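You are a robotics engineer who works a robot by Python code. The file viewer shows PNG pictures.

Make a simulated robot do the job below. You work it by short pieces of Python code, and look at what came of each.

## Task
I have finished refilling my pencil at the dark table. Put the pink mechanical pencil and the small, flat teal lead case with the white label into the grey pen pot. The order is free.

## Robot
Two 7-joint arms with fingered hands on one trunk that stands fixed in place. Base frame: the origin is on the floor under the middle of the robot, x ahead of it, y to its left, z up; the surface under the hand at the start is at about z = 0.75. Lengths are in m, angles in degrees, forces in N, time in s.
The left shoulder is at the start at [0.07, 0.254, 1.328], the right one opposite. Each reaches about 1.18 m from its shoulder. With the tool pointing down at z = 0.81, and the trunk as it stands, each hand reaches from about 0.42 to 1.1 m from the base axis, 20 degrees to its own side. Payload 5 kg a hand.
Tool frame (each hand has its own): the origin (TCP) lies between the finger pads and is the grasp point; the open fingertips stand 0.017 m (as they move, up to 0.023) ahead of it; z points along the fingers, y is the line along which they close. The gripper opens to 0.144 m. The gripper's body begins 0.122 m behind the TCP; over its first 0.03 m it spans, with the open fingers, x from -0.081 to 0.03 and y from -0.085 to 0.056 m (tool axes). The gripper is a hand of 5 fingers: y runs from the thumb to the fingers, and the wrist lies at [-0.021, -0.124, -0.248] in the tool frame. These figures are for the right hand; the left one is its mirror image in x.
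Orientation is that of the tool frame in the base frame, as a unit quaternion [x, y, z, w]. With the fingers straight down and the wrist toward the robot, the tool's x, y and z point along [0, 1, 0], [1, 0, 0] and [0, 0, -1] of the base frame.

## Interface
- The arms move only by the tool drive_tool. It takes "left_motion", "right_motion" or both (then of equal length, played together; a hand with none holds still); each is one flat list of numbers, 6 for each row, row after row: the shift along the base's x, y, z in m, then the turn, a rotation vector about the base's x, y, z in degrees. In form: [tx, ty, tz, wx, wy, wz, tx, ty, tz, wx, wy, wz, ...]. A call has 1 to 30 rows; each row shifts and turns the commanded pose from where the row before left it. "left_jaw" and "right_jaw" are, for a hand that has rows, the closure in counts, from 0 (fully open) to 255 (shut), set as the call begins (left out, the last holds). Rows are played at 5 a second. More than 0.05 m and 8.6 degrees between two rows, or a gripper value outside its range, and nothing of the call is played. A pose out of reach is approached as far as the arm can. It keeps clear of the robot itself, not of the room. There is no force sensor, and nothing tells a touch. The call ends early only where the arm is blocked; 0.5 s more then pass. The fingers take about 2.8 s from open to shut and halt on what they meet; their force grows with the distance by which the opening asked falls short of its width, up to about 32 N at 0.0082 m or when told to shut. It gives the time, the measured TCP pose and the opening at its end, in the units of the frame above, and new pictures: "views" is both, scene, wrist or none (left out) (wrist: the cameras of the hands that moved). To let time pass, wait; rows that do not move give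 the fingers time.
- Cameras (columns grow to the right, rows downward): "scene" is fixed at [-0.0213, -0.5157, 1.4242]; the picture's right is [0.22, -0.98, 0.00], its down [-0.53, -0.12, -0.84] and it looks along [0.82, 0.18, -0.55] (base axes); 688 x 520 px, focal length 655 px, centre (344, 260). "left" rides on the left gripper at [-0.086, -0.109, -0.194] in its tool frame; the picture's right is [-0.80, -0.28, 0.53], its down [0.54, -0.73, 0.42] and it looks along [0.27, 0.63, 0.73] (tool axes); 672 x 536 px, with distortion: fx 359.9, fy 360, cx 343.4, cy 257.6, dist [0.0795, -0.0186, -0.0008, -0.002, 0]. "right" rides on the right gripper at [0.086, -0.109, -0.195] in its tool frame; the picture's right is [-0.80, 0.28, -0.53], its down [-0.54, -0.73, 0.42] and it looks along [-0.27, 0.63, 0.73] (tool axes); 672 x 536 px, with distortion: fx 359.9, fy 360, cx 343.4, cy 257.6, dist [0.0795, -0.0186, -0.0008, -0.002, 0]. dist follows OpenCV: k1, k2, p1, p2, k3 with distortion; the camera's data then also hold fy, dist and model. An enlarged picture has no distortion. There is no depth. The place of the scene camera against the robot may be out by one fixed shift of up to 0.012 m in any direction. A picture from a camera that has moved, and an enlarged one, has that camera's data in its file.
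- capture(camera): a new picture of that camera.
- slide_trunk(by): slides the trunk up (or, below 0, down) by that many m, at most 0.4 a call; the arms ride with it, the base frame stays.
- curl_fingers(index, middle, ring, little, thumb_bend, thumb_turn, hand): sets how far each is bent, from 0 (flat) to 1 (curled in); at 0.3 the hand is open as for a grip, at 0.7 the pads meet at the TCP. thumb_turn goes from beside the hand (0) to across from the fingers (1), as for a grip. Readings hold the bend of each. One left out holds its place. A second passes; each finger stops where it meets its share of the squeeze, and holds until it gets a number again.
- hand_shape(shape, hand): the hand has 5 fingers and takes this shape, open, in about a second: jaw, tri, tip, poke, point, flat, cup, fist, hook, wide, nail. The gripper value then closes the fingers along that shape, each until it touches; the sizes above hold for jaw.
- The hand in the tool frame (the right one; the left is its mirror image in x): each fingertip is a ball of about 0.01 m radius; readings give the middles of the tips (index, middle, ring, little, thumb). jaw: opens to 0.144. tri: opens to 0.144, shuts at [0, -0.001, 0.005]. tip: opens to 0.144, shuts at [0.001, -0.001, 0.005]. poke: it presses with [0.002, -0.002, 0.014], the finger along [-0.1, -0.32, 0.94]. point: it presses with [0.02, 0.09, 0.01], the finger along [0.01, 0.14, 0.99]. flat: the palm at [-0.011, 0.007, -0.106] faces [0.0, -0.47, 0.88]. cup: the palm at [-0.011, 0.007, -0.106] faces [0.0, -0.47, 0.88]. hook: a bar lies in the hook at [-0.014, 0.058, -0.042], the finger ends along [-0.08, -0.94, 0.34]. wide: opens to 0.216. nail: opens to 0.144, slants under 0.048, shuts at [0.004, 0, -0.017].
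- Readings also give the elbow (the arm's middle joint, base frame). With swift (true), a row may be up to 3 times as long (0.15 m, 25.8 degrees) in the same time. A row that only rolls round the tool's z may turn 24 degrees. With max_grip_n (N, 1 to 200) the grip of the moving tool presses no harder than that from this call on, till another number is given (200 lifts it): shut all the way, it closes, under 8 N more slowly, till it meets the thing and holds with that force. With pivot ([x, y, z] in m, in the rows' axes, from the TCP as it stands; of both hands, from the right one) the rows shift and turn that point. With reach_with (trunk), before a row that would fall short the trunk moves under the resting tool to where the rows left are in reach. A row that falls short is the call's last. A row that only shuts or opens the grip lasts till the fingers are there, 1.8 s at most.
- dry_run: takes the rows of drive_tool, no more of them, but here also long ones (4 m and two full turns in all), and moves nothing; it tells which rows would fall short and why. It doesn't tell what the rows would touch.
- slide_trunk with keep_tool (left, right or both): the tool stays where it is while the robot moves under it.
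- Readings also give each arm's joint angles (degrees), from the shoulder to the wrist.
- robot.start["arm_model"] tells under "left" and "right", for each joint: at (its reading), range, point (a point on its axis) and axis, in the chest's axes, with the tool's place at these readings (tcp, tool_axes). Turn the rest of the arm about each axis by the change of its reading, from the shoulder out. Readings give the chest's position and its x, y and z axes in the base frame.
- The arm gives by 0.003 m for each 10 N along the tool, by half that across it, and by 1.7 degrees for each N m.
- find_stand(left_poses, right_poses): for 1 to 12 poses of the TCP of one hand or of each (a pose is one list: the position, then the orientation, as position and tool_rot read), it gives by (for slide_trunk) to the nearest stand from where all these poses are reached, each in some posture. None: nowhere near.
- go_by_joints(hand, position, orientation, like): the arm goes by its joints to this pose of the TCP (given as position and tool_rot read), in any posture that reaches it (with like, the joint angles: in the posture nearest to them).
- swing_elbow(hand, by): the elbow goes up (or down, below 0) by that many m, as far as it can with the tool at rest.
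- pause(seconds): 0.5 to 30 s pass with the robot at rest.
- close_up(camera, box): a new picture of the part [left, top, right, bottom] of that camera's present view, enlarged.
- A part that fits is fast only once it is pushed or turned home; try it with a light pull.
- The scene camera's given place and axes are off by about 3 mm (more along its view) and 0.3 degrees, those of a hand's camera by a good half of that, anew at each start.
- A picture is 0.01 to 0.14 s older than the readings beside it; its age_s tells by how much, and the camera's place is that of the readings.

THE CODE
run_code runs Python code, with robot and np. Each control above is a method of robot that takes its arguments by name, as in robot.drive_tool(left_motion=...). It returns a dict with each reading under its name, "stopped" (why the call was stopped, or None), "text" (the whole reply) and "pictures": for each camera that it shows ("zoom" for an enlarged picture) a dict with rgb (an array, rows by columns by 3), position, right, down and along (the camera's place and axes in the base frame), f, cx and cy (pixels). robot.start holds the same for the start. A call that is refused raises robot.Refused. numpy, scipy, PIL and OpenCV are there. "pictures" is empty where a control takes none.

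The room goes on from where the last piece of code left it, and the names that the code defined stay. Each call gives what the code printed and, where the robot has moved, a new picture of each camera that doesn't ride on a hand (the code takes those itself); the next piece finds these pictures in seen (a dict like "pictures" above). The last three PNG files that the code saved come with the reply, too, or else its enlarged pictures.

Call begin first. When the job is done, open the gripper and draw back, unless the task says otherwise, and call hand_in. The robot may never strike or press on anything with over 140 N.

Request:
begin()

```text
The code runs in /workdir/runs/start0.
t: 0.0
left_position: [0.83, -0.0542, 1.1414]
left_tool_rot: [0.707, 0.708, 0.0, -0.001]
left_grip_width: 0.1436
left_shape: jaw
left_bend: [0.3, 0.3, 0.3, 0.3, 0.3, 0.97]
left_fingertips: [[-0.01, 0.0805, 0.0055], [0.0161, 0.0829, 0.0057], [0.0389, 0.0826, 0.0002], [0.0612, 0.0802, -0.0258], [0.0004, -0.0831, 0.0028]]
left_joint angles: [57.8, -3.5, -32.8, 88.3, 8.7, -107.3, 34.7]
left_elbow: [0.4767, 0.2054, 1.1036]
right_position: [0.5066, -0.6177, 1.0404]
right_tool_rot: [0.706, 0.708, -0.001, 0.0]
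right_grip_width: 0.1435
right_shape: jaw
right_bend: [0.3, 0.3, 0.3, 0.3, 0.3, 0.97]
right_fingertips: [[0.0084, 0.0813, 0.005], [-0.0168, 0.0811, 0.0055], [-0.0386, 0.0829, -0.0008], [-0.0602, 0.0806, -0.0261], [0.0006, -0.0831, 0.0026]]
right_joint angles: [-32.2, 59.5, 48.1, 123.3, 67.6, -76.4, 9.2]
right_elbow: [-0.0248, -0.6716, 1.1354]
trunk travel left (down, up): [-0.425, 0.515]
chest position: [0.0054, -0.0039, 1.3266]
chest axes: [[1.0, 0.0002, -0.0045], [-0.0002, 1.0, 0.0031], [0.0045, -0.0031, 1.0]]
at 0 s; pictures: scene
```

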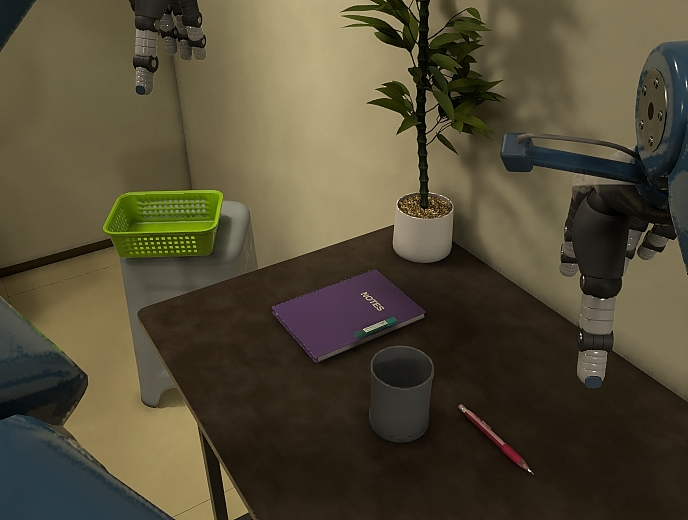

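```python
from PIL import Image
import cv2
print({k:v for k,v in robot.start.items() if k not in('pictures','text')})
def save(p,name):
    Image.fromarray(p['rgb']).save(name)
z=robot.close_up(camera='scene',box=[260,250,560,490]); save(z['pictures']['zoom'],'z1.png')
r=robot.capture(camera='right'); save(r['pictures']['right'],'r.png')
print({k:v for k,v in r['pictures']['right'].items() if k!='rgb'})
l=robot.capture(camera='left'); save(l['pictures']['left'],'l.png')
print({k:v for k,v in robot.start['pictures']['scene'].items() if k!='rgb'})
```

```text
{'stopped': None, 't': 0.0, 'left_position': [0.83, -0.0542, 1.1414], 'left_tool_rot': [0.707, 0.708, 0.0, -0.001], 'left_grip_width': 0.1436, 'left_shape': 'jaw', 'left_bend': [0.3, 0.3, 0.3, 0.3, 0.3, 0.97], 'left_fingertips': [[-0.01, 0.0805, 0.0055], [0.0161, 0.0829, 0.0057], [0.0389, 0.0826, 0.0002], [0.0612, 0.0802, -0.0258], [0.0004, -0.0831, 0.0028]], 'left_joint angles': [57.8, -3.5, -32.8, 88.3, 8.7, -107.3, 34.7], 'left_elbow': [0.4767, 0.2054, 1.1036], 'right_position': [0.5066, -0.6177, 1.0404], 'right_tool_rot': [0.706, 0.708, -0.001, 0.0], 'right_grip_width': 0.1435, 'right_shape': 'jaw', 'right_bend': [0.3, 0.3, 0.3, 0.3, 0.3, 0.97], 'right_fingertips': [[0.0084, 0.0813, 0.005], [-0.0168, 0.0811, 0.0055], [-0.0386, 0.0829, -0.0008], [-0.0602, 0.0806, -0.0261], [0.0006, -0.0831, 0.0026]], 'right_joint angles': [-32.2, 59.5, 48.1, 123.3, 67.6, -76.4, 9.2], 'right_elbow': [-0.0248, -0.6716, 1.1354], 'trunk travel left (down, up)': [-0.425, 0.515], 'chest position': [0.0054, -0.0039, 1.3266], 'chest axes': [[1.0, 0.0002, -0.0045], [-0.0002, 1.0, 0.0031], [0.0045, -0.0031, 1.0]], 'arm_model': {'left': {'at': [57.8, -3.46, -32.8, 88.3, 8.68, -107.35, 34.74], 'range': [[-66.0, 170.0], [-23.0, 147.0], [-147.0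, 147.0], [2.0, 144.0], [-164.0, 164.0], [-115.0, 115.0], [-172.0, 172.0]], 'point': [[0.064, 0.1758, 0.0002], [0.064, 0.2578, -0.0001], [0.1829, 0.2491, -0.0742], [0.4751, 0.2099, -0.2214], [0.5655, 0.1336, -0.1417], [0.6953, -0.025, 0.0687], [0.7288, -0.0252, 0.0251]], 'axis': [[0.0, -1.0, 0.0031], [0.5291, 0.0026, 0.8486], [-0.847, 0.0619, 0.5279], [-0.3296, -0.8404, -0.4302], [-0.442, 0.54, -0.7163], [-0.4517, -0.8238, -0.3424], [-0.608, 0.0034, 0.7939]], 'slides': [False, False, False, False, False, False, False], 'tcp': [0.8216, -0.0474, -0.1784], 'tool_axes': [[-0.0008, 1.0, -0.0049], [1.0, 0.0008, 0.0078], [0.0078, -0.0049, -1.0]]}, 'right': {'at': [-32.21, 59.49, 48.1, 123.28, 67.62, -76.36, 9.18], 'range': [[-66.0, 170.0], [-23.0, 147.0], [-147.0, 147.0], [2.0, 144.0], [-164.0, 164.0], [-115.0, 115.0], [-172.0, 172.0]], 'point': [[0.064, -0.1676, 0.0013], [0.064, -0.2496, 0.0015], [0.0263, -0.3708, -0.0586], [-0.0299, -0.6667, -0.1921], [0.1048, -0.6775, -0.1464], [0.3706, -0.6311, -0.0302], [0.4041, -0.6313, -0.0739]], 'axis': [[0.0, -1.0, 0.0031], [-0.8485, 0.0016, 0.5292], [-0.2687, -0.8629, -0.4281], [-0.327, -0.3363, 0.8831], [0.9049, 0.158, 0.3953], [0.1275, -0.9865, 0.1026], [0.6081, -0.004, -0.7938]], 'slides': [False, False, False, False, False, False, False], 'tcp': [0.4969, -0.6111, -0.2776], 'tool_axes': [[-0.0008, 1.0, -0.0056], [1.0, 0.0008, 0.0079], [0.0079, -0.0056, -1.0]]}}}
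{'position': array([ 0.3983, -0.5325,  1.2351]), 'right': array([ 0.2852, -0.7957,  0.5343]), 'down': array([-0.7266, -0.5431, -0.4209]), 'along': array([ 0.6252, -0.2681, -0.733 ]), 'f': 359.9, 'cx': 343.4, 'cy': 257.6, 'fy': 360.0, 'dist': array([ 0.0795, -0.0186, -0.0008, -0.002 ,  0.    ]), 'model': 'radial', 'age_s': 0.042}
{'position': array([-0.0213, -0.5157,  1.4242]), 'right': array([ 0.221 , -0.9753,  0.    ]), 'down': array([-0.5342, -0.1211, -0.8367]), 'along': array([ 0.816 ,  0.1849, -0.5477]), 'f': 654.6, 'cx': 344.0, 'cy': 260.0, 'age_s': 0.025}
at 0 s; pictures: z1.png, r.png, l.png
```

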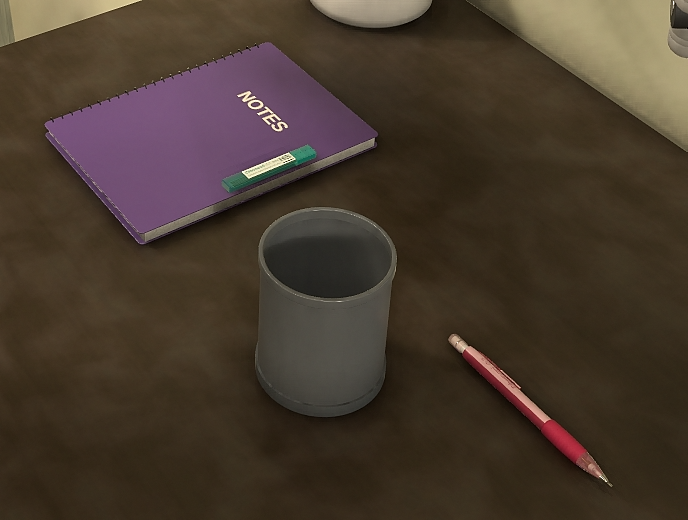

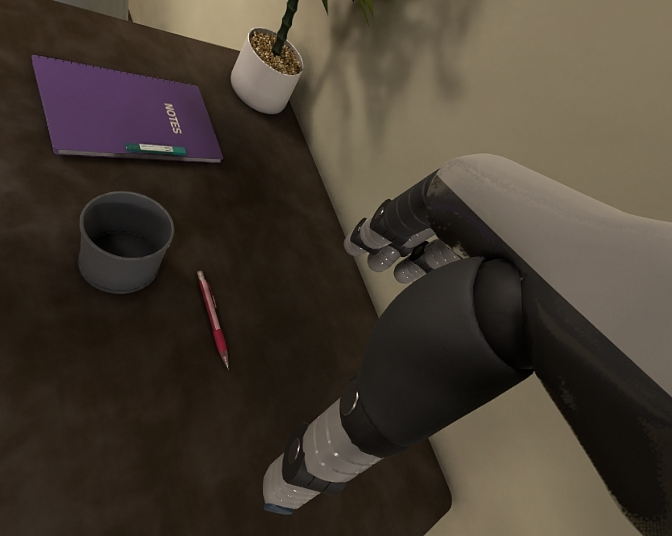

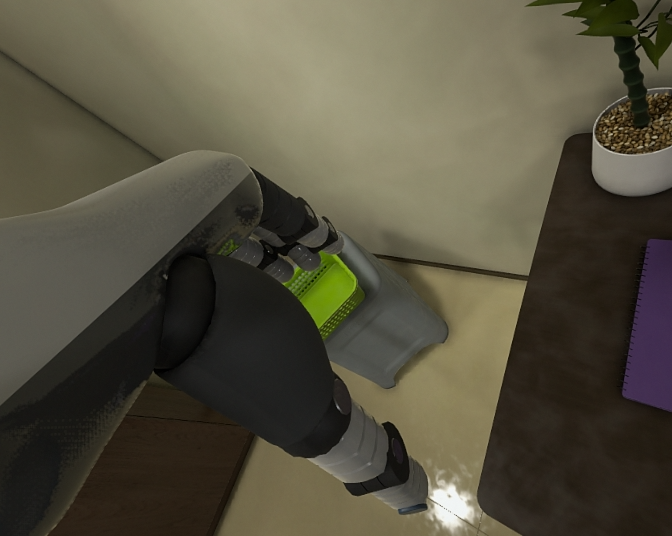

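```python
from scipy.spatial.transform import Rotation as Rot
def ray(p,u,v):
    if 'dist' in p and p.get('dist') is not None and np.any(np.array(p['dist'])!=0):
        K=np.array([[p['f'],0,p['cx']],[0,p.get('fy',p['f']),p['cy']],[0,0,1]])
        x,y=cv2.undistortPoints(np.array([[[u,v]]],float),K,np.array(p['dist'],float))[0,0]
    else:
        x=(u-p['cx'])/p['f']; y=(v-p['cy'])/p.get('fy',p['f'])
    d=np.array(p['along'])+x*np.array(p['right'])+y*np.array(p['down'])
    return np.array(p['position'],float), d/np.linalg.norm(d)
def onz(p,u,v,z):
    o,d=ray(p,u,v); return o+d*(z-o[2])/d[2]
def tri(*obs):
    A=np.zeros((3,3));b=np.zeros(3);rs=[]
    for p,u,v in obs:
        o,d=ray(p,u,v);M=np.eye(3)-np.outer(d,d);A+=M;b+=M@o;rs.append((o,M))
    X=np.linalg.solve(A,b)
    return X,[float(np.linalg.norm(M@(X-o))) for o,M in rs]
def proj(p,X):
    X=np.array(X,float)-p['position']
    c=np.array([X@p['right'],X@p['down'],X@p['along']])
    if 'dist' in p and p.get('dist') is not None:
        K=np.array([[p['f'],0,p['cx']],[0,p.get('fy',p['f']),p['cy']],[0,0,1]])
        return cv2.projectPoints(c[None],np.zeros(3),np.zeros(3),K,np.array(p['dist'],float))[0][0,0]
    return np.array([p['cx']+p['f']*c[0]/c[2],p['cy']+p['f']*c[1]/c[2]])
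def zoom(cam,box,name):
    p=robot.close_up(camera=cam,box=box)['pictures']['zoom']; save(p,name); return p
np.set_printoptions(precision=4,suppress=True)
S0=robot.start['pictures']['scene']; R0=r['pictures']['right']
s_case=zoom('scene',[330,290,430,366],'a.png')
r_case=zoom('right',[110,105,230,195],'b.png')
print(s_case['rgb'].shape,r_case['rgb'].shape,{k:v for k,v in r_case.items() if k!='rgb'})
```

```text
(520, 688, 3) (538, 672, 3) {'position': array([ 0.3983, -0.5325,  1.2351]), 'right': array([ 0.2852, -0.7957,  0.5343]), 'down': array([-0.7266, -0.5431, -0.4209]), 'along': array([ 0.6252, -0.2681, -0.733 ]), 'f': 2106.6, 'cx': 1320.5, 'cy': 882.5, 'age_s': 0.042}
at 0 s; pictures: a.png, b.png
```

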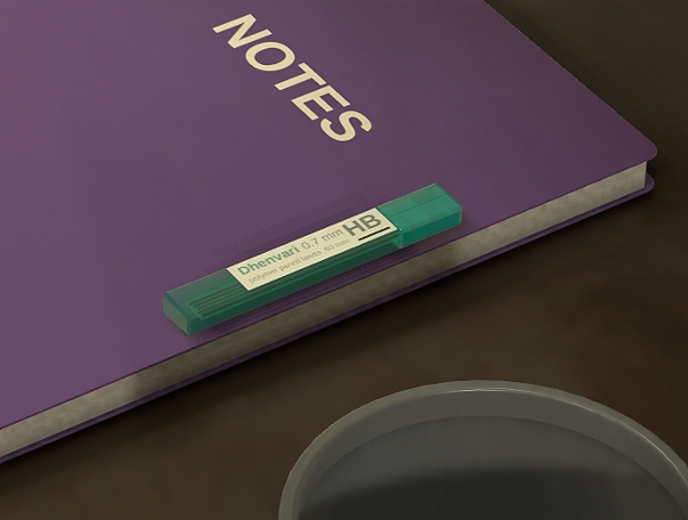

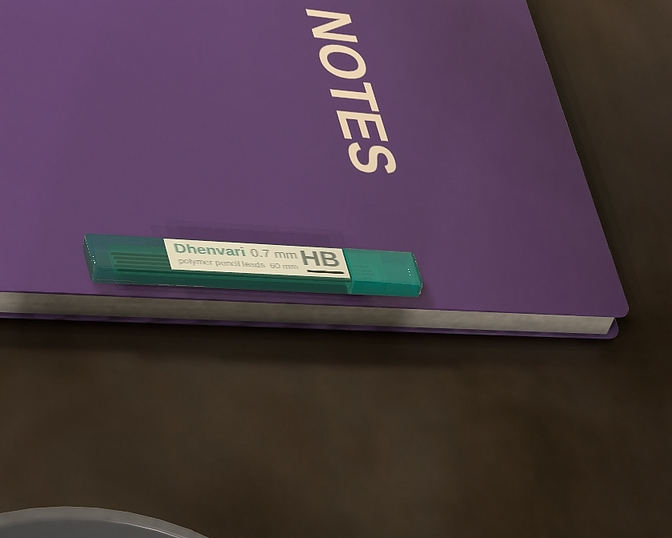

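```python
s_pen=zoom('scene',[440,395,550,480],'a.png')
r_pen=zoom('right',[140,260,290,380],'b.png')
```

```text
at 0 s; pictures: a.png, b.png
```

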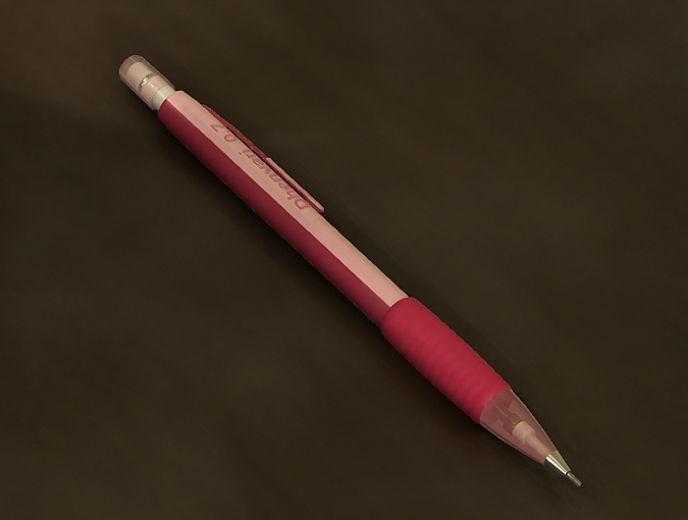

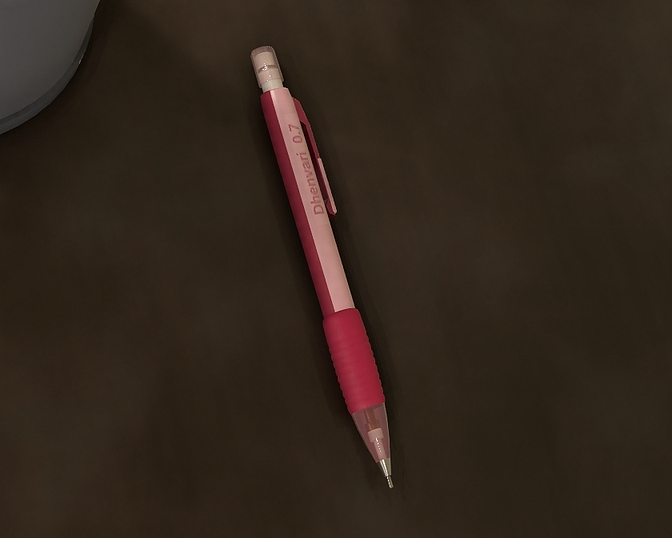

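```python
s_pot=zoom('scene',[330,338,475,448],'a.png')
r_pot=zoom('right',[55,183,200,299],'b.png')
```

```text
at 0 s; pictures: a.png, b.png
```

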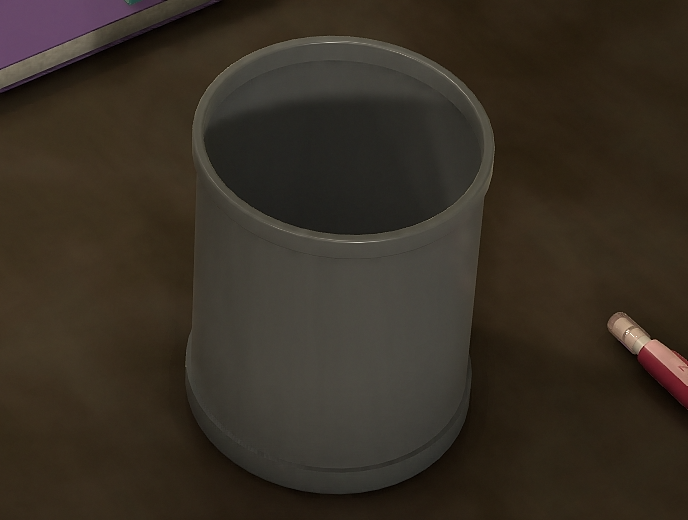

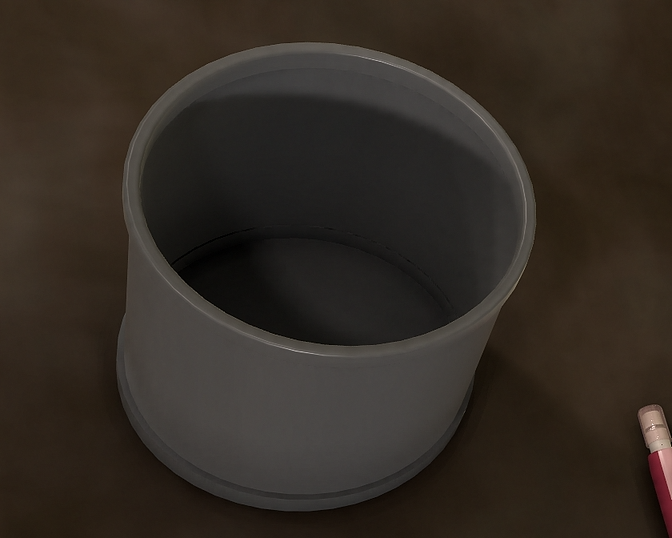

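```python
print('pen tip',tri((s_pen,580,485),(r_pen,391,488)))
print('pen cap',tri((s_pen,128,62),(r_pen,262,50)))
print('clip end',tri((s_pen,323,210),(r_pen,335,213)))
print('label corners')
for a,b in [((226,268),(163,238)),((248,290),(171,269)),((394,235),(349,278)),((372,207),(343,249))]:
    print(tri((s_case,*a),(r_case,*b)))
print('case top corners')
for a,b in [((163,293),(83,234)),((187,320),(92,266)),((462,207),(422,281)),((436,182),(412,252))]:
    print(tri((s_case,*a),(r_case,*b)))
print('case bottom', tri((s_case,188,336),(r_case,94,283)), tri((s_case,462,222),(r_case,422,296)))
print('N', tri((s_case,213,29),(r_case,306,10)))
print('book corner', tri((s_case,657,152),(r_case,629,311)), tri((s_case,655,184),(r_case,619,333)))
from scipy.optimize import least_squares
rim_s=[(192,140),(330,36),(494,145),(350,243),(230,207),(450,212),(240,62),(440,65)]
rim_r=[(123,190),(305,42),(536,215),(340,358),(200,312),(480,313),(180,80),(460,88)]
def fitcirc(obs,x0):
    def f(x):
        return [np.linalg.norm(onz(p,u,v,x[2])[:2]-x[:2])-x[3] for p,pts in obs for u,v in pts]
    s=least_squares(f,x0);return s.x,np.abs(s.fun).max()
print('rim',fitcirc([(s_pot,rim_s),(r_pot,rim_r)],[0.6,-0.45,0.85,0.04]))
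print('base',fitcirc([(s_pot,[(186,395),(240,468),(335,494),(420,470),(468,410)]),(r_pot,[(117,385),(170,470),(300,511),(400,485),(465,415)])],[0.6,-0.45,0.75,0.04]))
```

```text
pen tip (array([ 0.5403, -0.6204,  0.7689]), [0.004646440492029, 0.004646440492028941])
pen cap (array([ 0.6299, -0.5244,  0.7767]), [0.003952195085017625, 0.003952195085017508])
clip end (array([ 0.6001, -0.5678,  0.7716]), [0.004523869600253455, 0.004523869600253386])
label corners
(array([ 0.7309, -0.3725,  0.801 ]), [0.0021037995085683957, 0.0021037995085687188])
(array([ 0.725 , -0.3785,  0.8007]), [0.0021784303735785195, 0.0021784303735784116])
(array([ 0.7538, -0.4055,  0.7984]), [0.0025979410366439677, 0.0025979410366438814])
(array([ 0.7578, -0.4003,  0.8018]), [0.001942738742751663, 0.001942738742751731])
case top corners
(array([ 0.7195, -0.361 ,  0.8009]), [0.0019407884674292727, 0.001940788467429206])
(array([ 0.7147, -0.3669,  0.7987]), [0.0024612279585667623, 0.0024612279585667913])
(array([ 0.7627, -0.4189,  0.8021]), [0.003015539337119995, 0.0030155393371201246])
(array([ 0.7667, -0.4127,  0.8046]), [0.0024434538780823746, 0.002443453878082107])
case bottom (array([ 0.7152, -0.3674,  0.7935]), [0.0019996524319258182, 0.0019996524319258495]) (array([ 0.7635, -0.4194,  0.7968]), [0.002493746688267611, 0.0024937466882679533])
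N (array([ 0.8173, -0.3527,  0.8004]), [0.0013333318035572295, 0.0013333318035572378])
book corner (array([ 0.7987, -0.4581,  0.7968]), [0.0032023904308475766, 0.0032023904308474548]) (array([ 0.7988, -0.4582,  0.7875]), [0.0032271151121654055, 0.003227115112165425])
rim (array([ 0.592 , -0.4477,  0.8643,  0.0394]), np.float64(0.004666149298035646))
base (array([ 0.5919, -0.4481,  0.7695,  0.0386]), np.float64(0.004649423357503263))
at 0 s; pictures: none, as the robot has not moved
```

```python
for n,(u,v) in dict(leftcorner=(139,314),farL=(392,226),wall1=(455,243),wall2=(688,403),nearedge=(255,518),plant=(422,250)).items():
    print(n,onz(S0,u,v,0.765))
for n,(u,v) in dict(w1=(293,108),w2=(383,318),corner=(452,505),e=(422,535)).items():
    print(n,onz(R0,u,v,0.765))
o=robot.hand_shape(shape='nail',hand='right')
print(o['text'])
r=robot.capture(camera='right'); save(r['pictures']['right'],'r.png')
```

```text
leftcorner [ 0.7298 -0.0023  0.765 ]
farL [ 1.1029 -0.3592  0.765 ]
wall1 [ 1.0657 -0.4873  0.765 ]
wall2 [ 0.7146 -0.8352  0.765 ]
nearedge [ 0.411 -0.313  0.765]
plant [ 1.0268 -0.4288  0.765 ]
w1 [ 1.0529 -0.4854  0.765 ]
w2 [ 0.7359 -0.8143  0.765 ]
corner [ 0.5222 -1.0057  0.765 ]
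e [ 0.472  -0.9557  0.765 ]
t: 0.9
left_position: [0.83, -0.0544, 1.1412]
left_tool_rot: [0.707, 0.708, 0.0, -0.001]
left_grip_width: 0.1436
left_shape: jaw
left_bend: [0.3, 0.3, 0.3, 0.3, 0.3, 0.97]
left_fingertips: [[-0.01, 0.0805, 0.0055], [0.0161, 0.0829, 0.0057], [0.0389, 0.0826, 0.0002], [0.0612, 0.0802, -0.0258], [0.0004, -0.0831, 0.0028]]
left_joint angles: [57.8, -3.5, -32.8, 88.2, 8.7, -107.4, 34.7]
left_elbow: [0.4806, 0.2091, 1.1036]
right_position: [0.5061, -0.6175, 1.0408]
right_tool_rot: [0.707, 0.707, -0.001, 0.0]
right_grip_width: 0.1399
right_shape: nail
right_bend: [0.32, 0.9, 0.94, 0.92, 0.31, 0.97]
right_fingertips: [[0.0013, 0.0752, 0.0061], [-0.0134, -0.0051, -0.0613], [-0.0366, -0.0106, -0.0761], [-0.0516, -0.0134, -0.0793], [0.0006, -0.0831, 0.0026]]
right_joint angles: [-32.2, 59.5, 48.1, 123.3, 67.6, -76.4, 9.3]
right_elbow: [-0.0248, -0.6716, 1.1354]
trunk travel left (down, up): [-0.425, 0.515]
chest position: [0.0052, -0.0039, 1.3266]
chest axes: [[1.0, 0.0, -0.0044], [0.0001, 1.0, 0.0031], [0.0044, -0.0031, 1.0]]
at 1 s; pictures: scene, r.png
```

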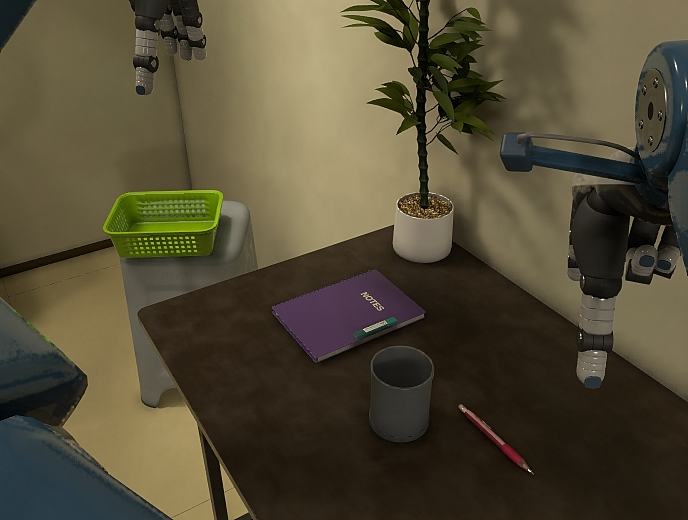

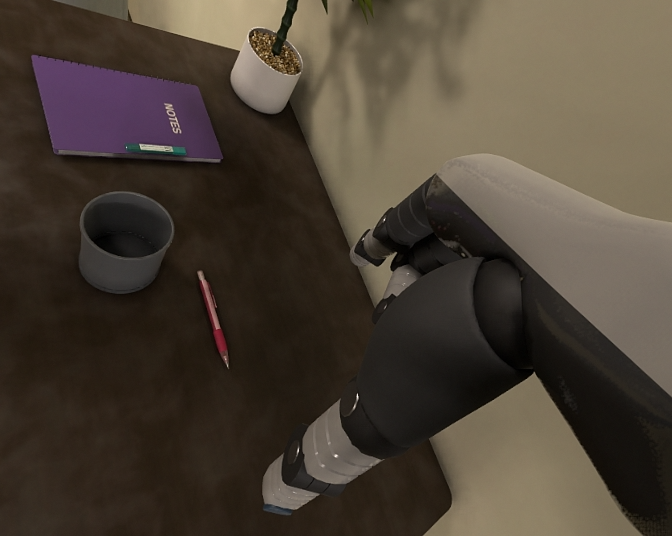

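```python
st={'o':o}
def cur():
    o=st['o']; return np.array(o['right_position']),Rot.from_quat(o['right_tool_rot'])
def Rdown(yaw):  # yaw: heading of tool y in deg
    return Rot.from_euler('z',yaw,degrees=True)*Rot.from_matrix(np.array([[0,1,0],[1,0,0],[0,0,-1]]).T)
def rows_to(p,R,p0=None,R0_=None,step=0.03,ang=6):
    if p0 is None: p0,R0_=cur()
    d=np.array(p)-p0; w=(R*R0_.inv()).as_rotvec(degrees=True)
    n=max(1,int(np.ceil(max(np.linalg.norm(d)/step,np.linalg.norm(w)/ang))))
    return [float(x) for x in np.tile(np.r_[d,w]/n,n)]
def show(o):
    print('t',o['t'],'stopped',o['stopped'],'pos',o['right_position'],'rot',o['right_tool_rot'],'w',o['right_grip_width'])
    print('  tips',o['right_fingertips'][0],o['right_fingertips'][4],'bend',o['right_bend'],'\n  joints',o['right_joint angles'],'elbow',o['right_elbow'])
def drive(rows,quiet=False,**kw):
    for i in range(0,len(rows),180):
        o=robot.drive_tool(right_motion=rows[i:i+180],**kw); st['o']=o
        if o['stopped']: break
    if not quiet: show(o)
    return o
def go(p,R=None,step=0.03,ang=6,**kw):
    if R is None: R=cur()[1]
    return drive(rows_to(p,R,step=step,ang=ang),**kw)
def cap(name='r.png',cam='right'):
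    p=robot.capture(camera=cam)['pictures'][cam]
    if name: save(p,name)
    return p
def zoom_at(cam,X,half,name,ref=None):
    p=ref if ref is not None else cap(None,cam)
    u,v=proj(p,X); H,W=p['rgb'].shape[:2]
    hv=half*H/W
    u=min(max(u,half),W-half); v=min(max(v,hv),H-hv)
    return zoom(cam,[int(round(u-half)),int(round(v-hv)),int(round(u+half)),int(round(v+hv))],name)
rw=rows_to([0.56,-0.60,0.95],Rdown(-43))
print(robot.dry_run(right_motion=rw)['text'])
o=drive(rw,right_jaw=200)
R1=cap()
```

```text
every row is in reach
right fingertips at the last pose, as now bent (base frame): [[0.615, -0.65, 0.946], [0.546, -0.605, 1.013], [0.525, -0.619, 1.028], [0.514, -0.628, 1.031], [0.498, -0.542, 0.949]]
t 3.0 stopped None pos [0.5608, -0.6009, 0.9501] rot [0.917, 0.399, 0.0, -0.003] w 0.0366
  tips [0.0035, 0.0266, -0.0161] [0.0014, -0.0315, -0.0173] bend [0.71, 0.93, 0.95, 0.96, 0.48, 1.0] 
  joints [-17.0, 66.1, 14.6, 124.2, 34.5, -85.1, 67.4] elbow [0.0494, -0.6855, 1.1425]
at 3 s; pictures: scene, r.png
```

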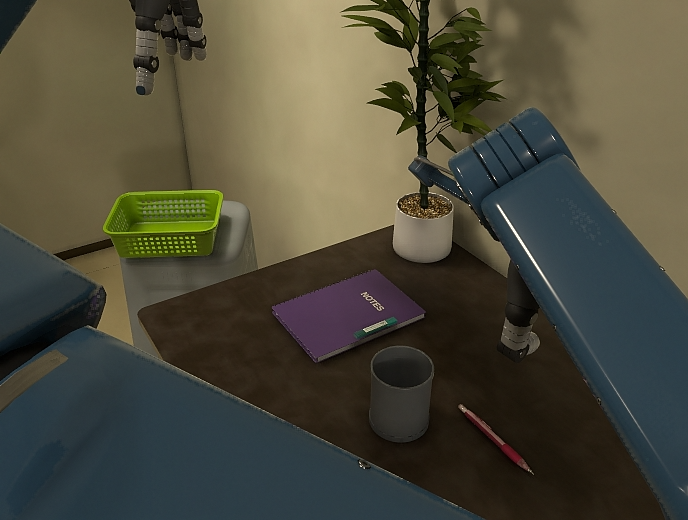

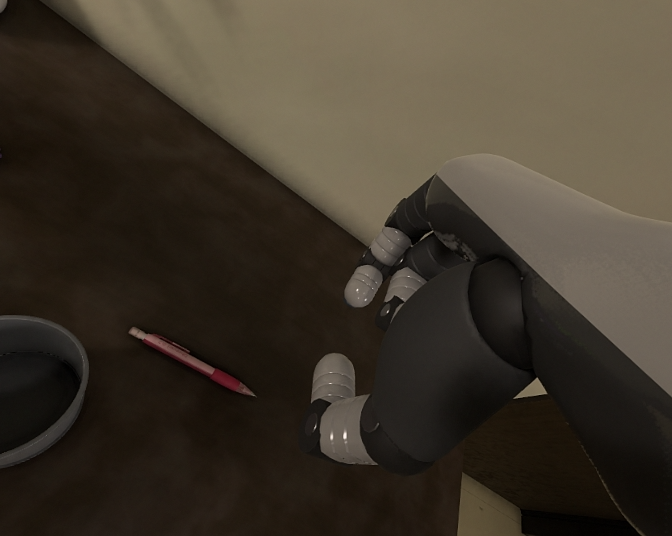

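```python
r_pen1=zoom_at('right',[0.585,-0.572,0.77],80,'a.png',R1)
o=go([0.66,-0.60,0.93])
R2=cap()
r_pen2=zoom_at('right',[0.585,-0.572,0.77],90,'b.png',R2)
```

```text
t 5.0 stopped None pos [0.6564, -0.5974, 0.9313] rot [0.916, 0.401, 0.001, -0.001] w 0.0325
  tips [0.0031, 0.0257, -0.0161] [0.0028, -0.0273, -0.0183] bend [0.71, 0.93, 0.95, 0.96, 0.48, 1.0] 
  joints [9.4, 62.4, -8.7, 111.5, 31.3, -85.0, 64.3] elbow [0.142, -0.667, 1.1159]
at 5 s; pictures: scene, a.png, r.png, b.png
```

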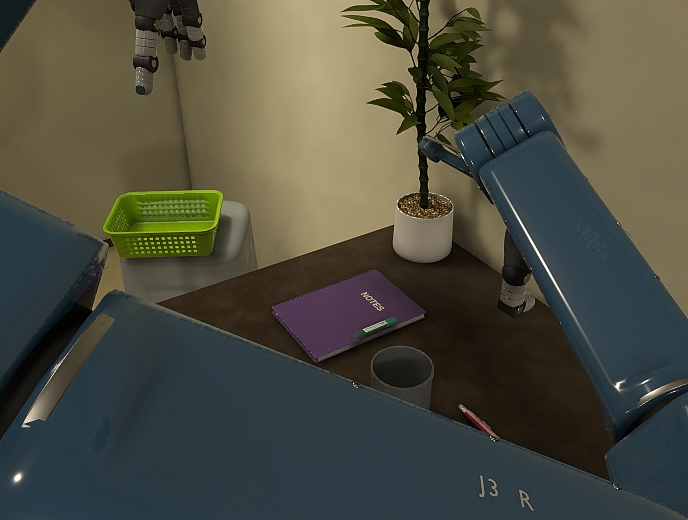

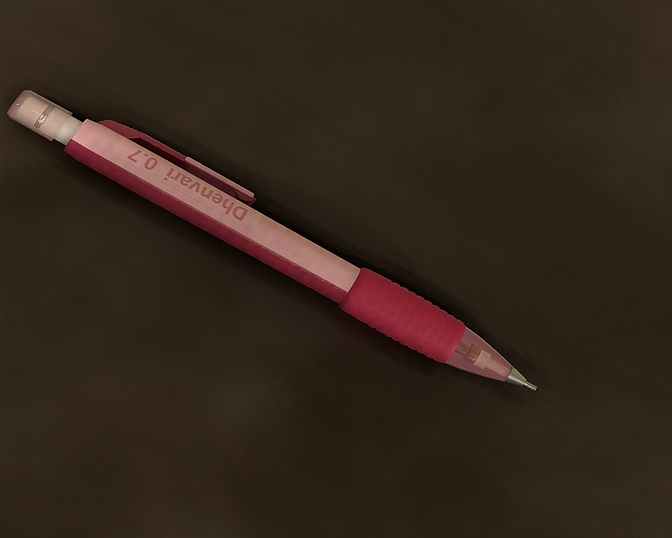

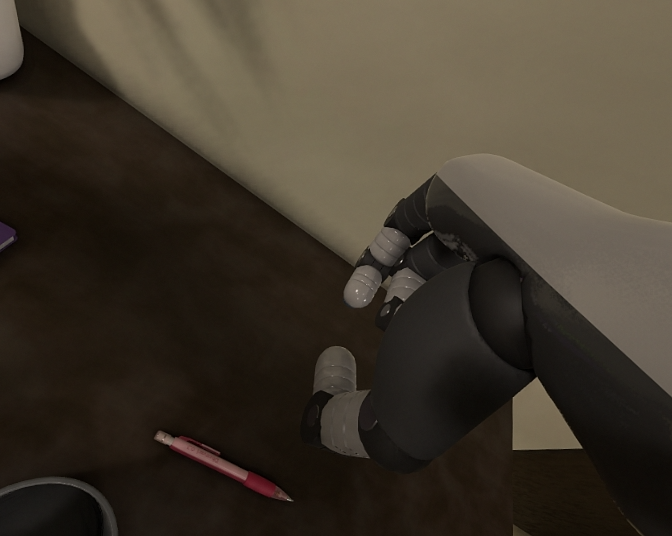

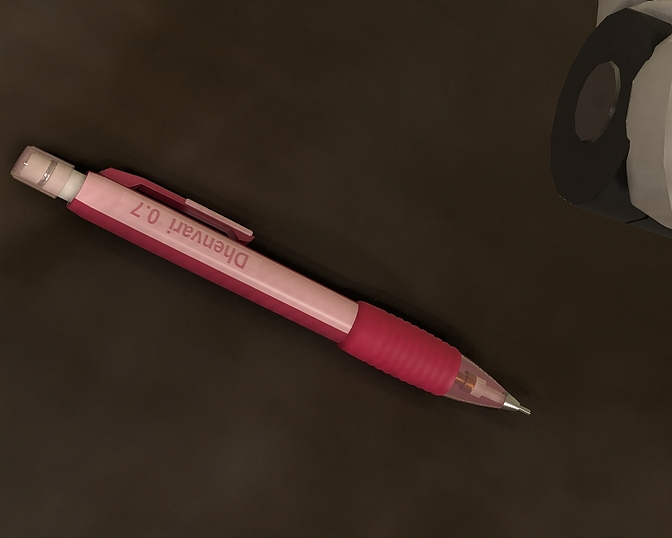

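```python
print(o['chest position'],o['chest axes'])
print('tip',tri((r_pen,391,488),(r_pen1,536,388),(r_pen2,531,412)))
print('tip',tri((r_pen,391,488),(r_pen1,536,388)))
print('tip',tri((r_pen1,536,388),(r_pen2,531,412)))
print('cap',tri((r_pen,262,48),(r_pen1,16,102),(r_pen2,20,160)))
print('clip',tri((r_pen,335,213),(r_pen1,254,197),(r_pen2,252,236)))
o=robot.pause(seconds=1.5); st['o']=o; show(o); print(o['chest position'],o['chest axes'])
R2b=cap()
print(R2['position'],R2b['position'])
r_pen2b=zoom_at('right',[0.585,-0.572,0.77],90,'b.png',R2b)
```

```text
[0.0059, -0.0032, 1.3268] [[1.0, 0.0001, -0.0052], [-0.0001, 1.0, 0.0029], [0.0052, -0.0029, 1.0]]
tip (array([ 0.5446, -0.6177,  0.7538]), [0.000674270364333001, 0.0009524347325950054, 0.0007817663708672156])
tip (array([ 0.5456, -0.619 ,  0.7498]), [0.00014423972817270621, 0.00014423972817271134])
tip (array([ 0.5454, -0.6149,  0.76  ]), [2.793820442493242e-06, 2.7938204425428385e-06])
cap (array([ 0.6425, -0.5187,  0.7534]), [0.0009255461567016153, 0.0004116357118832171, 0.0007264276297075127])
clip (array([ 0.6084, -0.5636,  0.7525]), [0.0009413047067367786, 0.0006123378359065881, 0.000951450235234137])
t 6.5 stopped None pos [0.6565, -0.5974, 0.9311] rot [0.916, 0.401, 0.0, -0.001] w 0.0325
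  tips [0.0031, 0.0257, -0.0161] [0.0028, -0.0273, -0.0183] bend [0.71, 0.93, 0.95, 0.96, 0.48, 1.0] 
  joints [9.5, 62.4, -8.7, 111.4, 31.4, -85.0, 64.3] elbow [0.142, -0.667, 1.1159]
[0.006, -0.0032, 1.3268] [[1.0, 0.0, -0.0053], [0.0, 1.0, 0.0029], [0.0053, -0.0029, 1.0]]
[ 0.6365 -0.4611  1.1262] [ 0.6367 -0.4612  1.126 ]
at 7 s; pictures: scene, r.png, b.png
```

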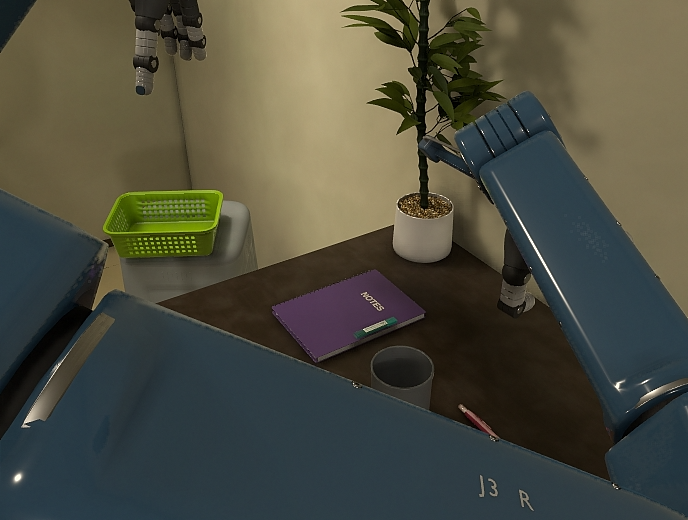

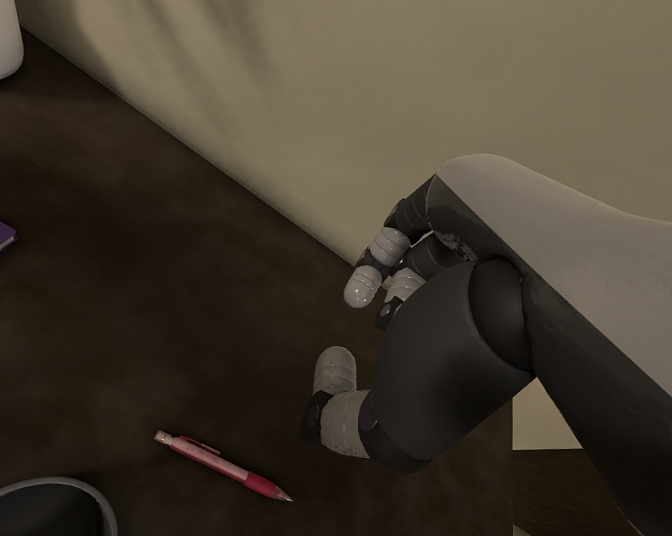

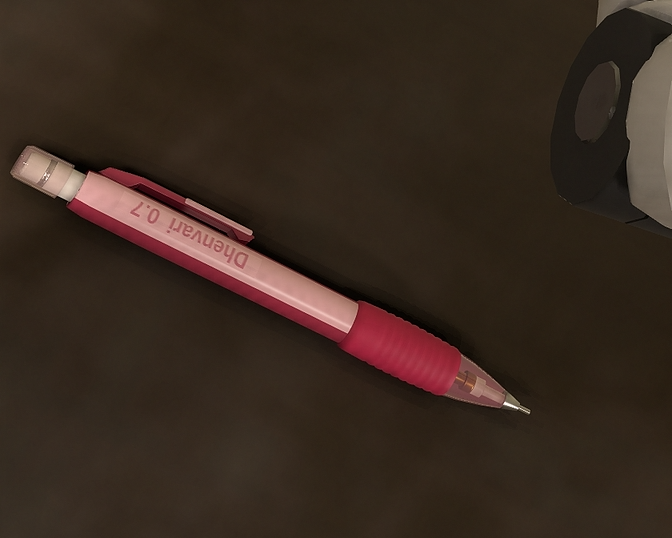

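```python
o=go([0.68,-0.52,1.0],Rdown(-10))
R3=cap('r3.png')
r_case3=zoom_at('right',[0.75,-0.385,0.775],70,'a.png',R3)
rw=rows_to([0.70,-0.45,0.98],Rdown(43))
print(robot.dry_run(right_motion=rw)['text'])
```

```text
t 9.0 stopped None pos [0.6812, -0.5193, 0.9997] rot [0.767, 0.641, 0.001, 0.001] w 0.0325
  tips [0.0031, 0.0257, -0.0161] [0.0028, -0.0273, -0.0183] bend [0.71, 0.93, 0.95, 0.96, 0.48, 1.0] 
  joints [16.7, 65.5, -10.5, 114.1, 48.6, -75.8, 37.1] elbow [0.1598, -0.6779, 1.1453]
every row is in reach
right fingertips at the last pose, as now bent (base frame): [[0.717, -0.431, 0.997], [0.705, -0.464, 1.048], [0.717, -0.484, 1.06], [0.727, -0.496, 1.069], [0.678, -0.468, 0.999]]
at 9 s; pictures: scene, r3.png, a.png
```

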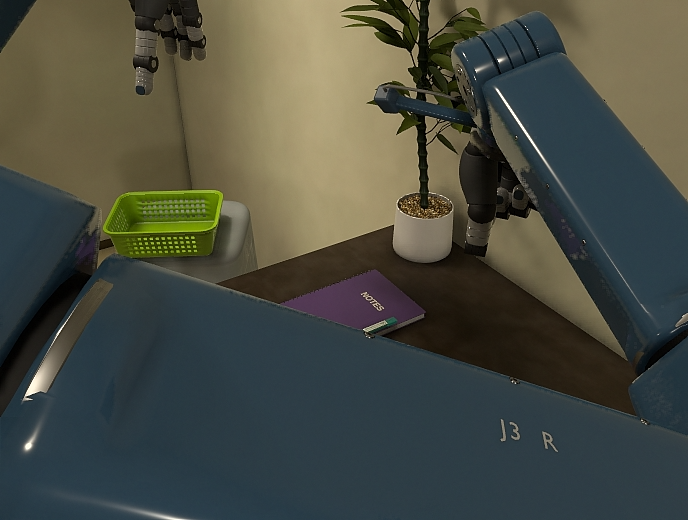

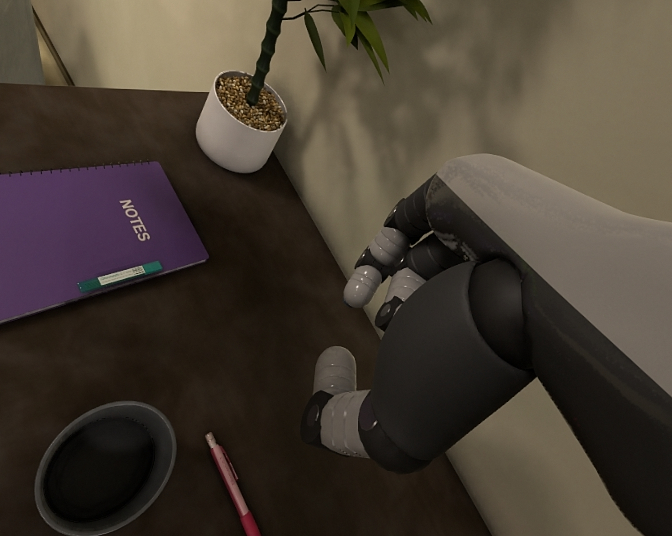

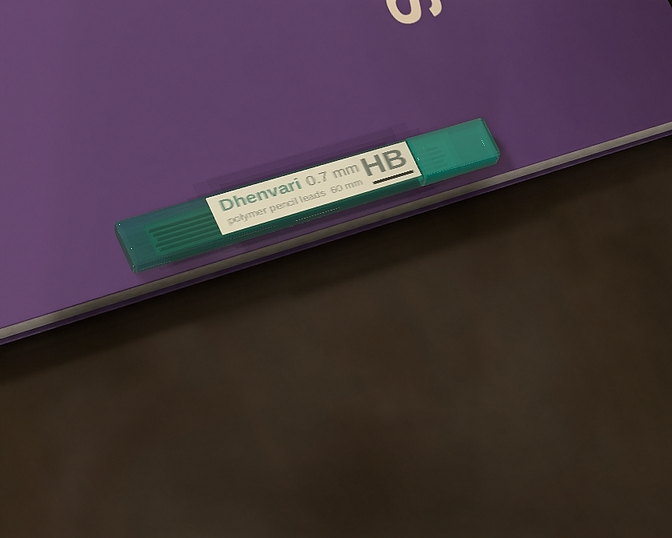

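```python
r_pot3=zoom('right',[10,388,196,536],'b.png')
o=drive(rw)
R4=cap('r4.png')
r_case4=zoom_at('right',[0.75,-0.385,0.775],70,'a.png',R4)
```

```text
t 12.0 stopped None pos [0.7005, -0.4521, 0.9815] rot [0.397, 0.918, 0.0, -0.003] w 0.0325
  tips [0.0031, 0.0257, -0.0161] [0.0028, -0.0273, -0.0183] bend [0.71, 0.93, 0.95, 0.96, 0.48, 1.0] 
  joints [27.5, 60.3, -18.1, 100.6, 80.7, -72.1, -24.6] elbow [0.2087, -0.6517, 1.1299]
at 12 s; pictures: scene, b.png, r4.png, a.png
```

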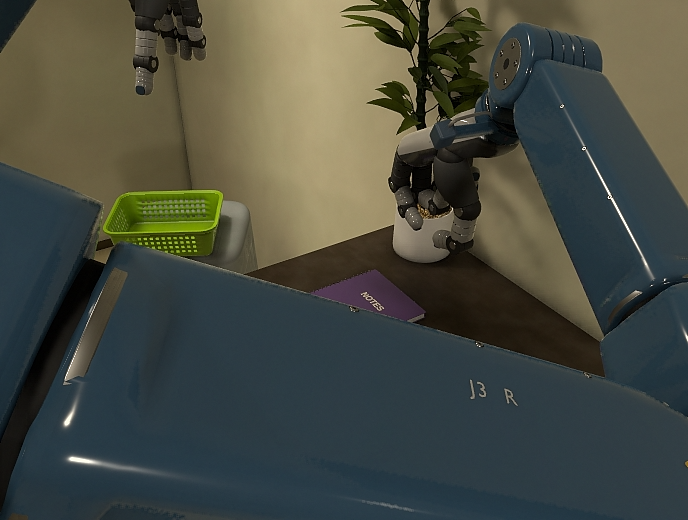

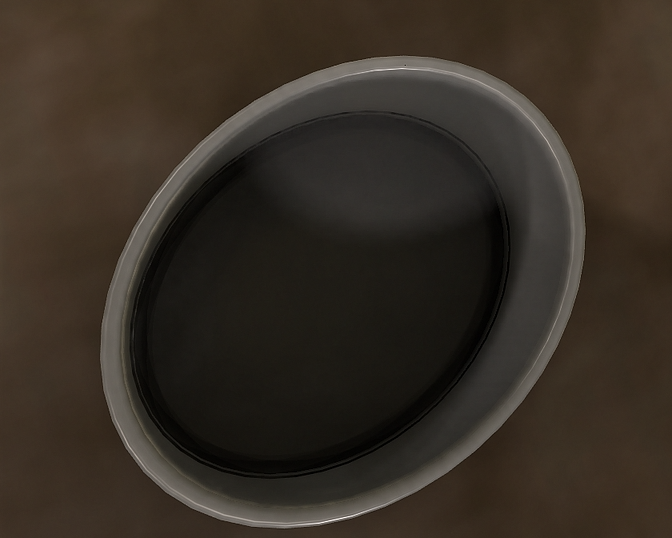

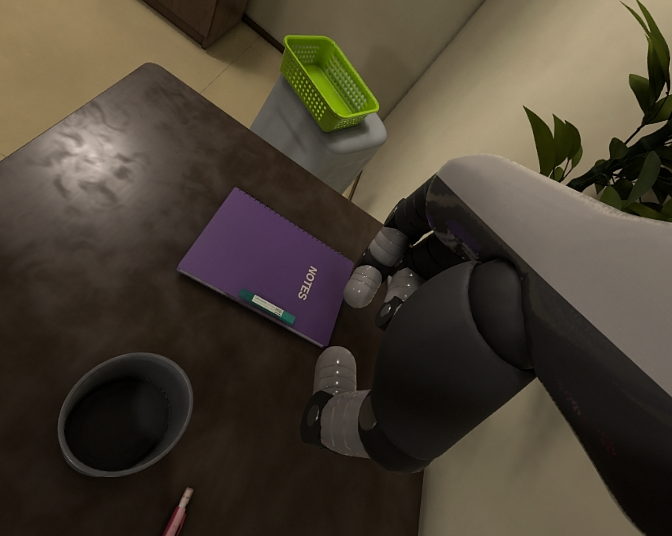

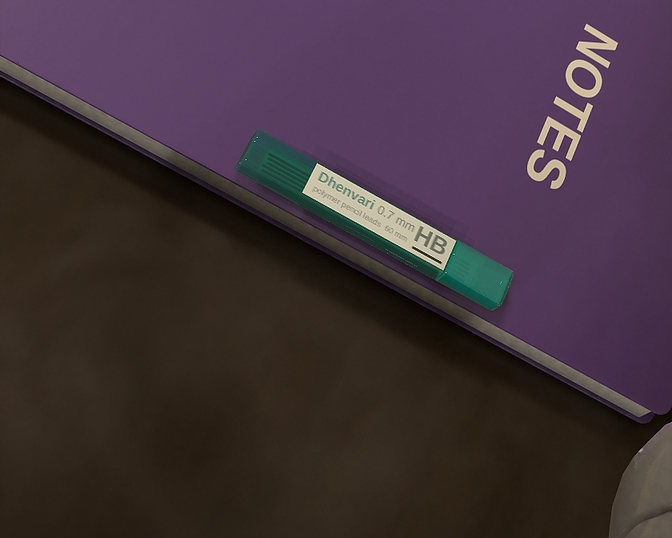

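```python
L=[[(163,238),(206,198),(317,163)],[(171,269),(220,235),(303,193)],[(349,278),(420,186),(444,270)],[(343,249),(406,141),(456,239)]]
LC=[]
for a in L:
    X,e=tri((r_case,*a[0]),(r_case3,*a[1]),(r_case4,*a[2])); LC.append(X); print(X,np.round(e,4))
LC=np.array(LC); print('label centre',LC.mean(0))
zt=LC[:,2].mean()
for p,pts in [(r_case3,[(114,223),(131,265),(500,153),(481,118)]),(r_case4,[(257,130),(237,168),(500,304),(515,271)]),(r_case,[(83,234),(92,266),(422,281),(412,252)])]:
    P=np.array([onz(p,u,v,zt) for u,v in pts]); print(P[:,:2].round(4).tolist(),P.mean(0),'len',np.linalg.norm(P[0]+P[1]-P[2]-P[3])/2,'w',np.linalg.norm(P[0]-P[1]),np.linalg.norm(P[2]-P[3]))
    d=P[2]+P[3]-P[0]-P[1]; print('  heading',np.degrees(np.arctan2(d[1],d[0])))
print('N',tri((r_case,306,10),(r_case4,590,24)))
r_pot4=zoom('right',[30,335,220,487],'b.png')
```

```text
[ 0.7596 -0.3562  0.7653] [0.0009 0.0007 0.0007]
[ 0.7532 -0.3625  0.7648] [0.0009 0.0011 0.0007]
[ 0.7791 -0.3934  0.7696] [0.001  0.0017 0.0018]
[ 0.7897 -0.3857  0.7647] [0.0012 0.0007 0.0011]
label centre [ 0.7704 -0.3745  0.7661]
[[0.7466, -0.3436], [0.7391, -0.3506], [0.7941, -0.4051], [0.8009, -0.3977]] [ 0.7702 -0.3742  0.7661] len 0.07701463874463117 w 0.010165936413673285 0.009986206878919865
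  heading -44.82784750322244
[[0.7474, -0.3436], [0.7391, -0.352], [0.7947, -0.4049], [0.8024, -0.3978]] [ 0.7709 -0.3746  0.7661] len 0.0769899146165188 w 0.011859590983855459 0.01052281624320444
  heading -44.05747747587975
[[0.7467, -0.3451], [0.7401, -0.3519], [0.795, -0.4062], [0.8013, -0.3994]] [ 0.7708 -0.3757  0.7661] len 0.07715063649401548 w 0.009418309198831512 0.00932441254060133
  heading -44.7768508315237
N (array([ 0.8679, -0.3297,  0.7492]), [0.00029495049519441633, 0.0002949504951943402])
at 12 s; pictures: b.png
```

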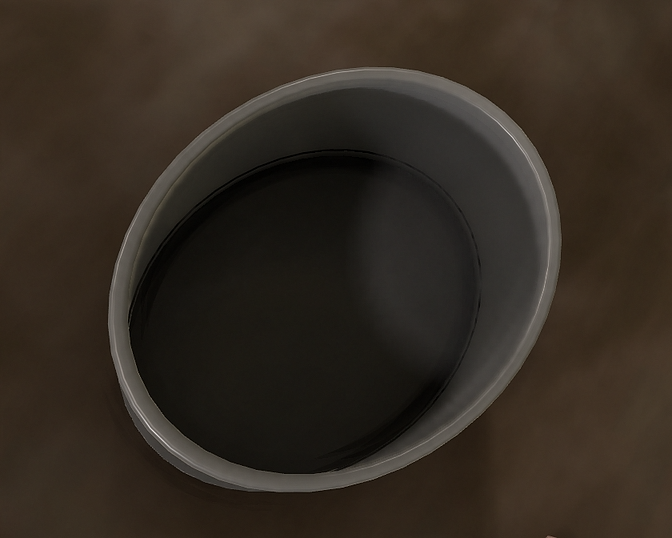

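```python
rim3=[(101,350),(405,55),(585,230),(280,528),(200,143),(500,425),(540,110),(140,470)]
rim4=[(108,320),(375,67),(561,240),(300,492),(200,135),(490,400),(510,115),(160,441)]
print(fitcirc([(r_pot,rim_r),(r_pot3,rim3),(r_pot4,rim4)],[0.6,-0.45,0.85,0.04]))
print(fitcirc([(r_pot3,rim3),(r_pot4,rim4)],[0.6,-0.45,0.85,0.04]))
o=go([0.80,-0.345,0.88],Rdown(45.4))
R5=cap('r5.png')
r_case5=zoom_at('right',[0.770,-0.3745,0.766],80,'a.png',R5)
```

```text
(array([ 0.6025, -0.4389,  0.8448,  0.041 ]), np.float64(0.001042705590960924))
(array([ 0.6019, -0.4386,  0.8512,  0.0403]), np.float64(0.00039905250877059206))
t 13.7 stopped None pos [0.7999, -0.3432, 0.8789] rot [0.381, 0.925, -0.001, -0.001] w 0.0325
  tips [0.0031, 0.0257, -0.0161] [0.0028, -0.0273, -0.0183] bend [0.71, 0.93, 0.95, 0.96, 0.48, 1.0] 
  joints [37.0, 42.6, -29.8, 86.3, 68.1, -69.1, -27.4] elbow [0.311, -0.5581, 1.0609]
at 14 s; pictures: scene, r5.png, a.png
```

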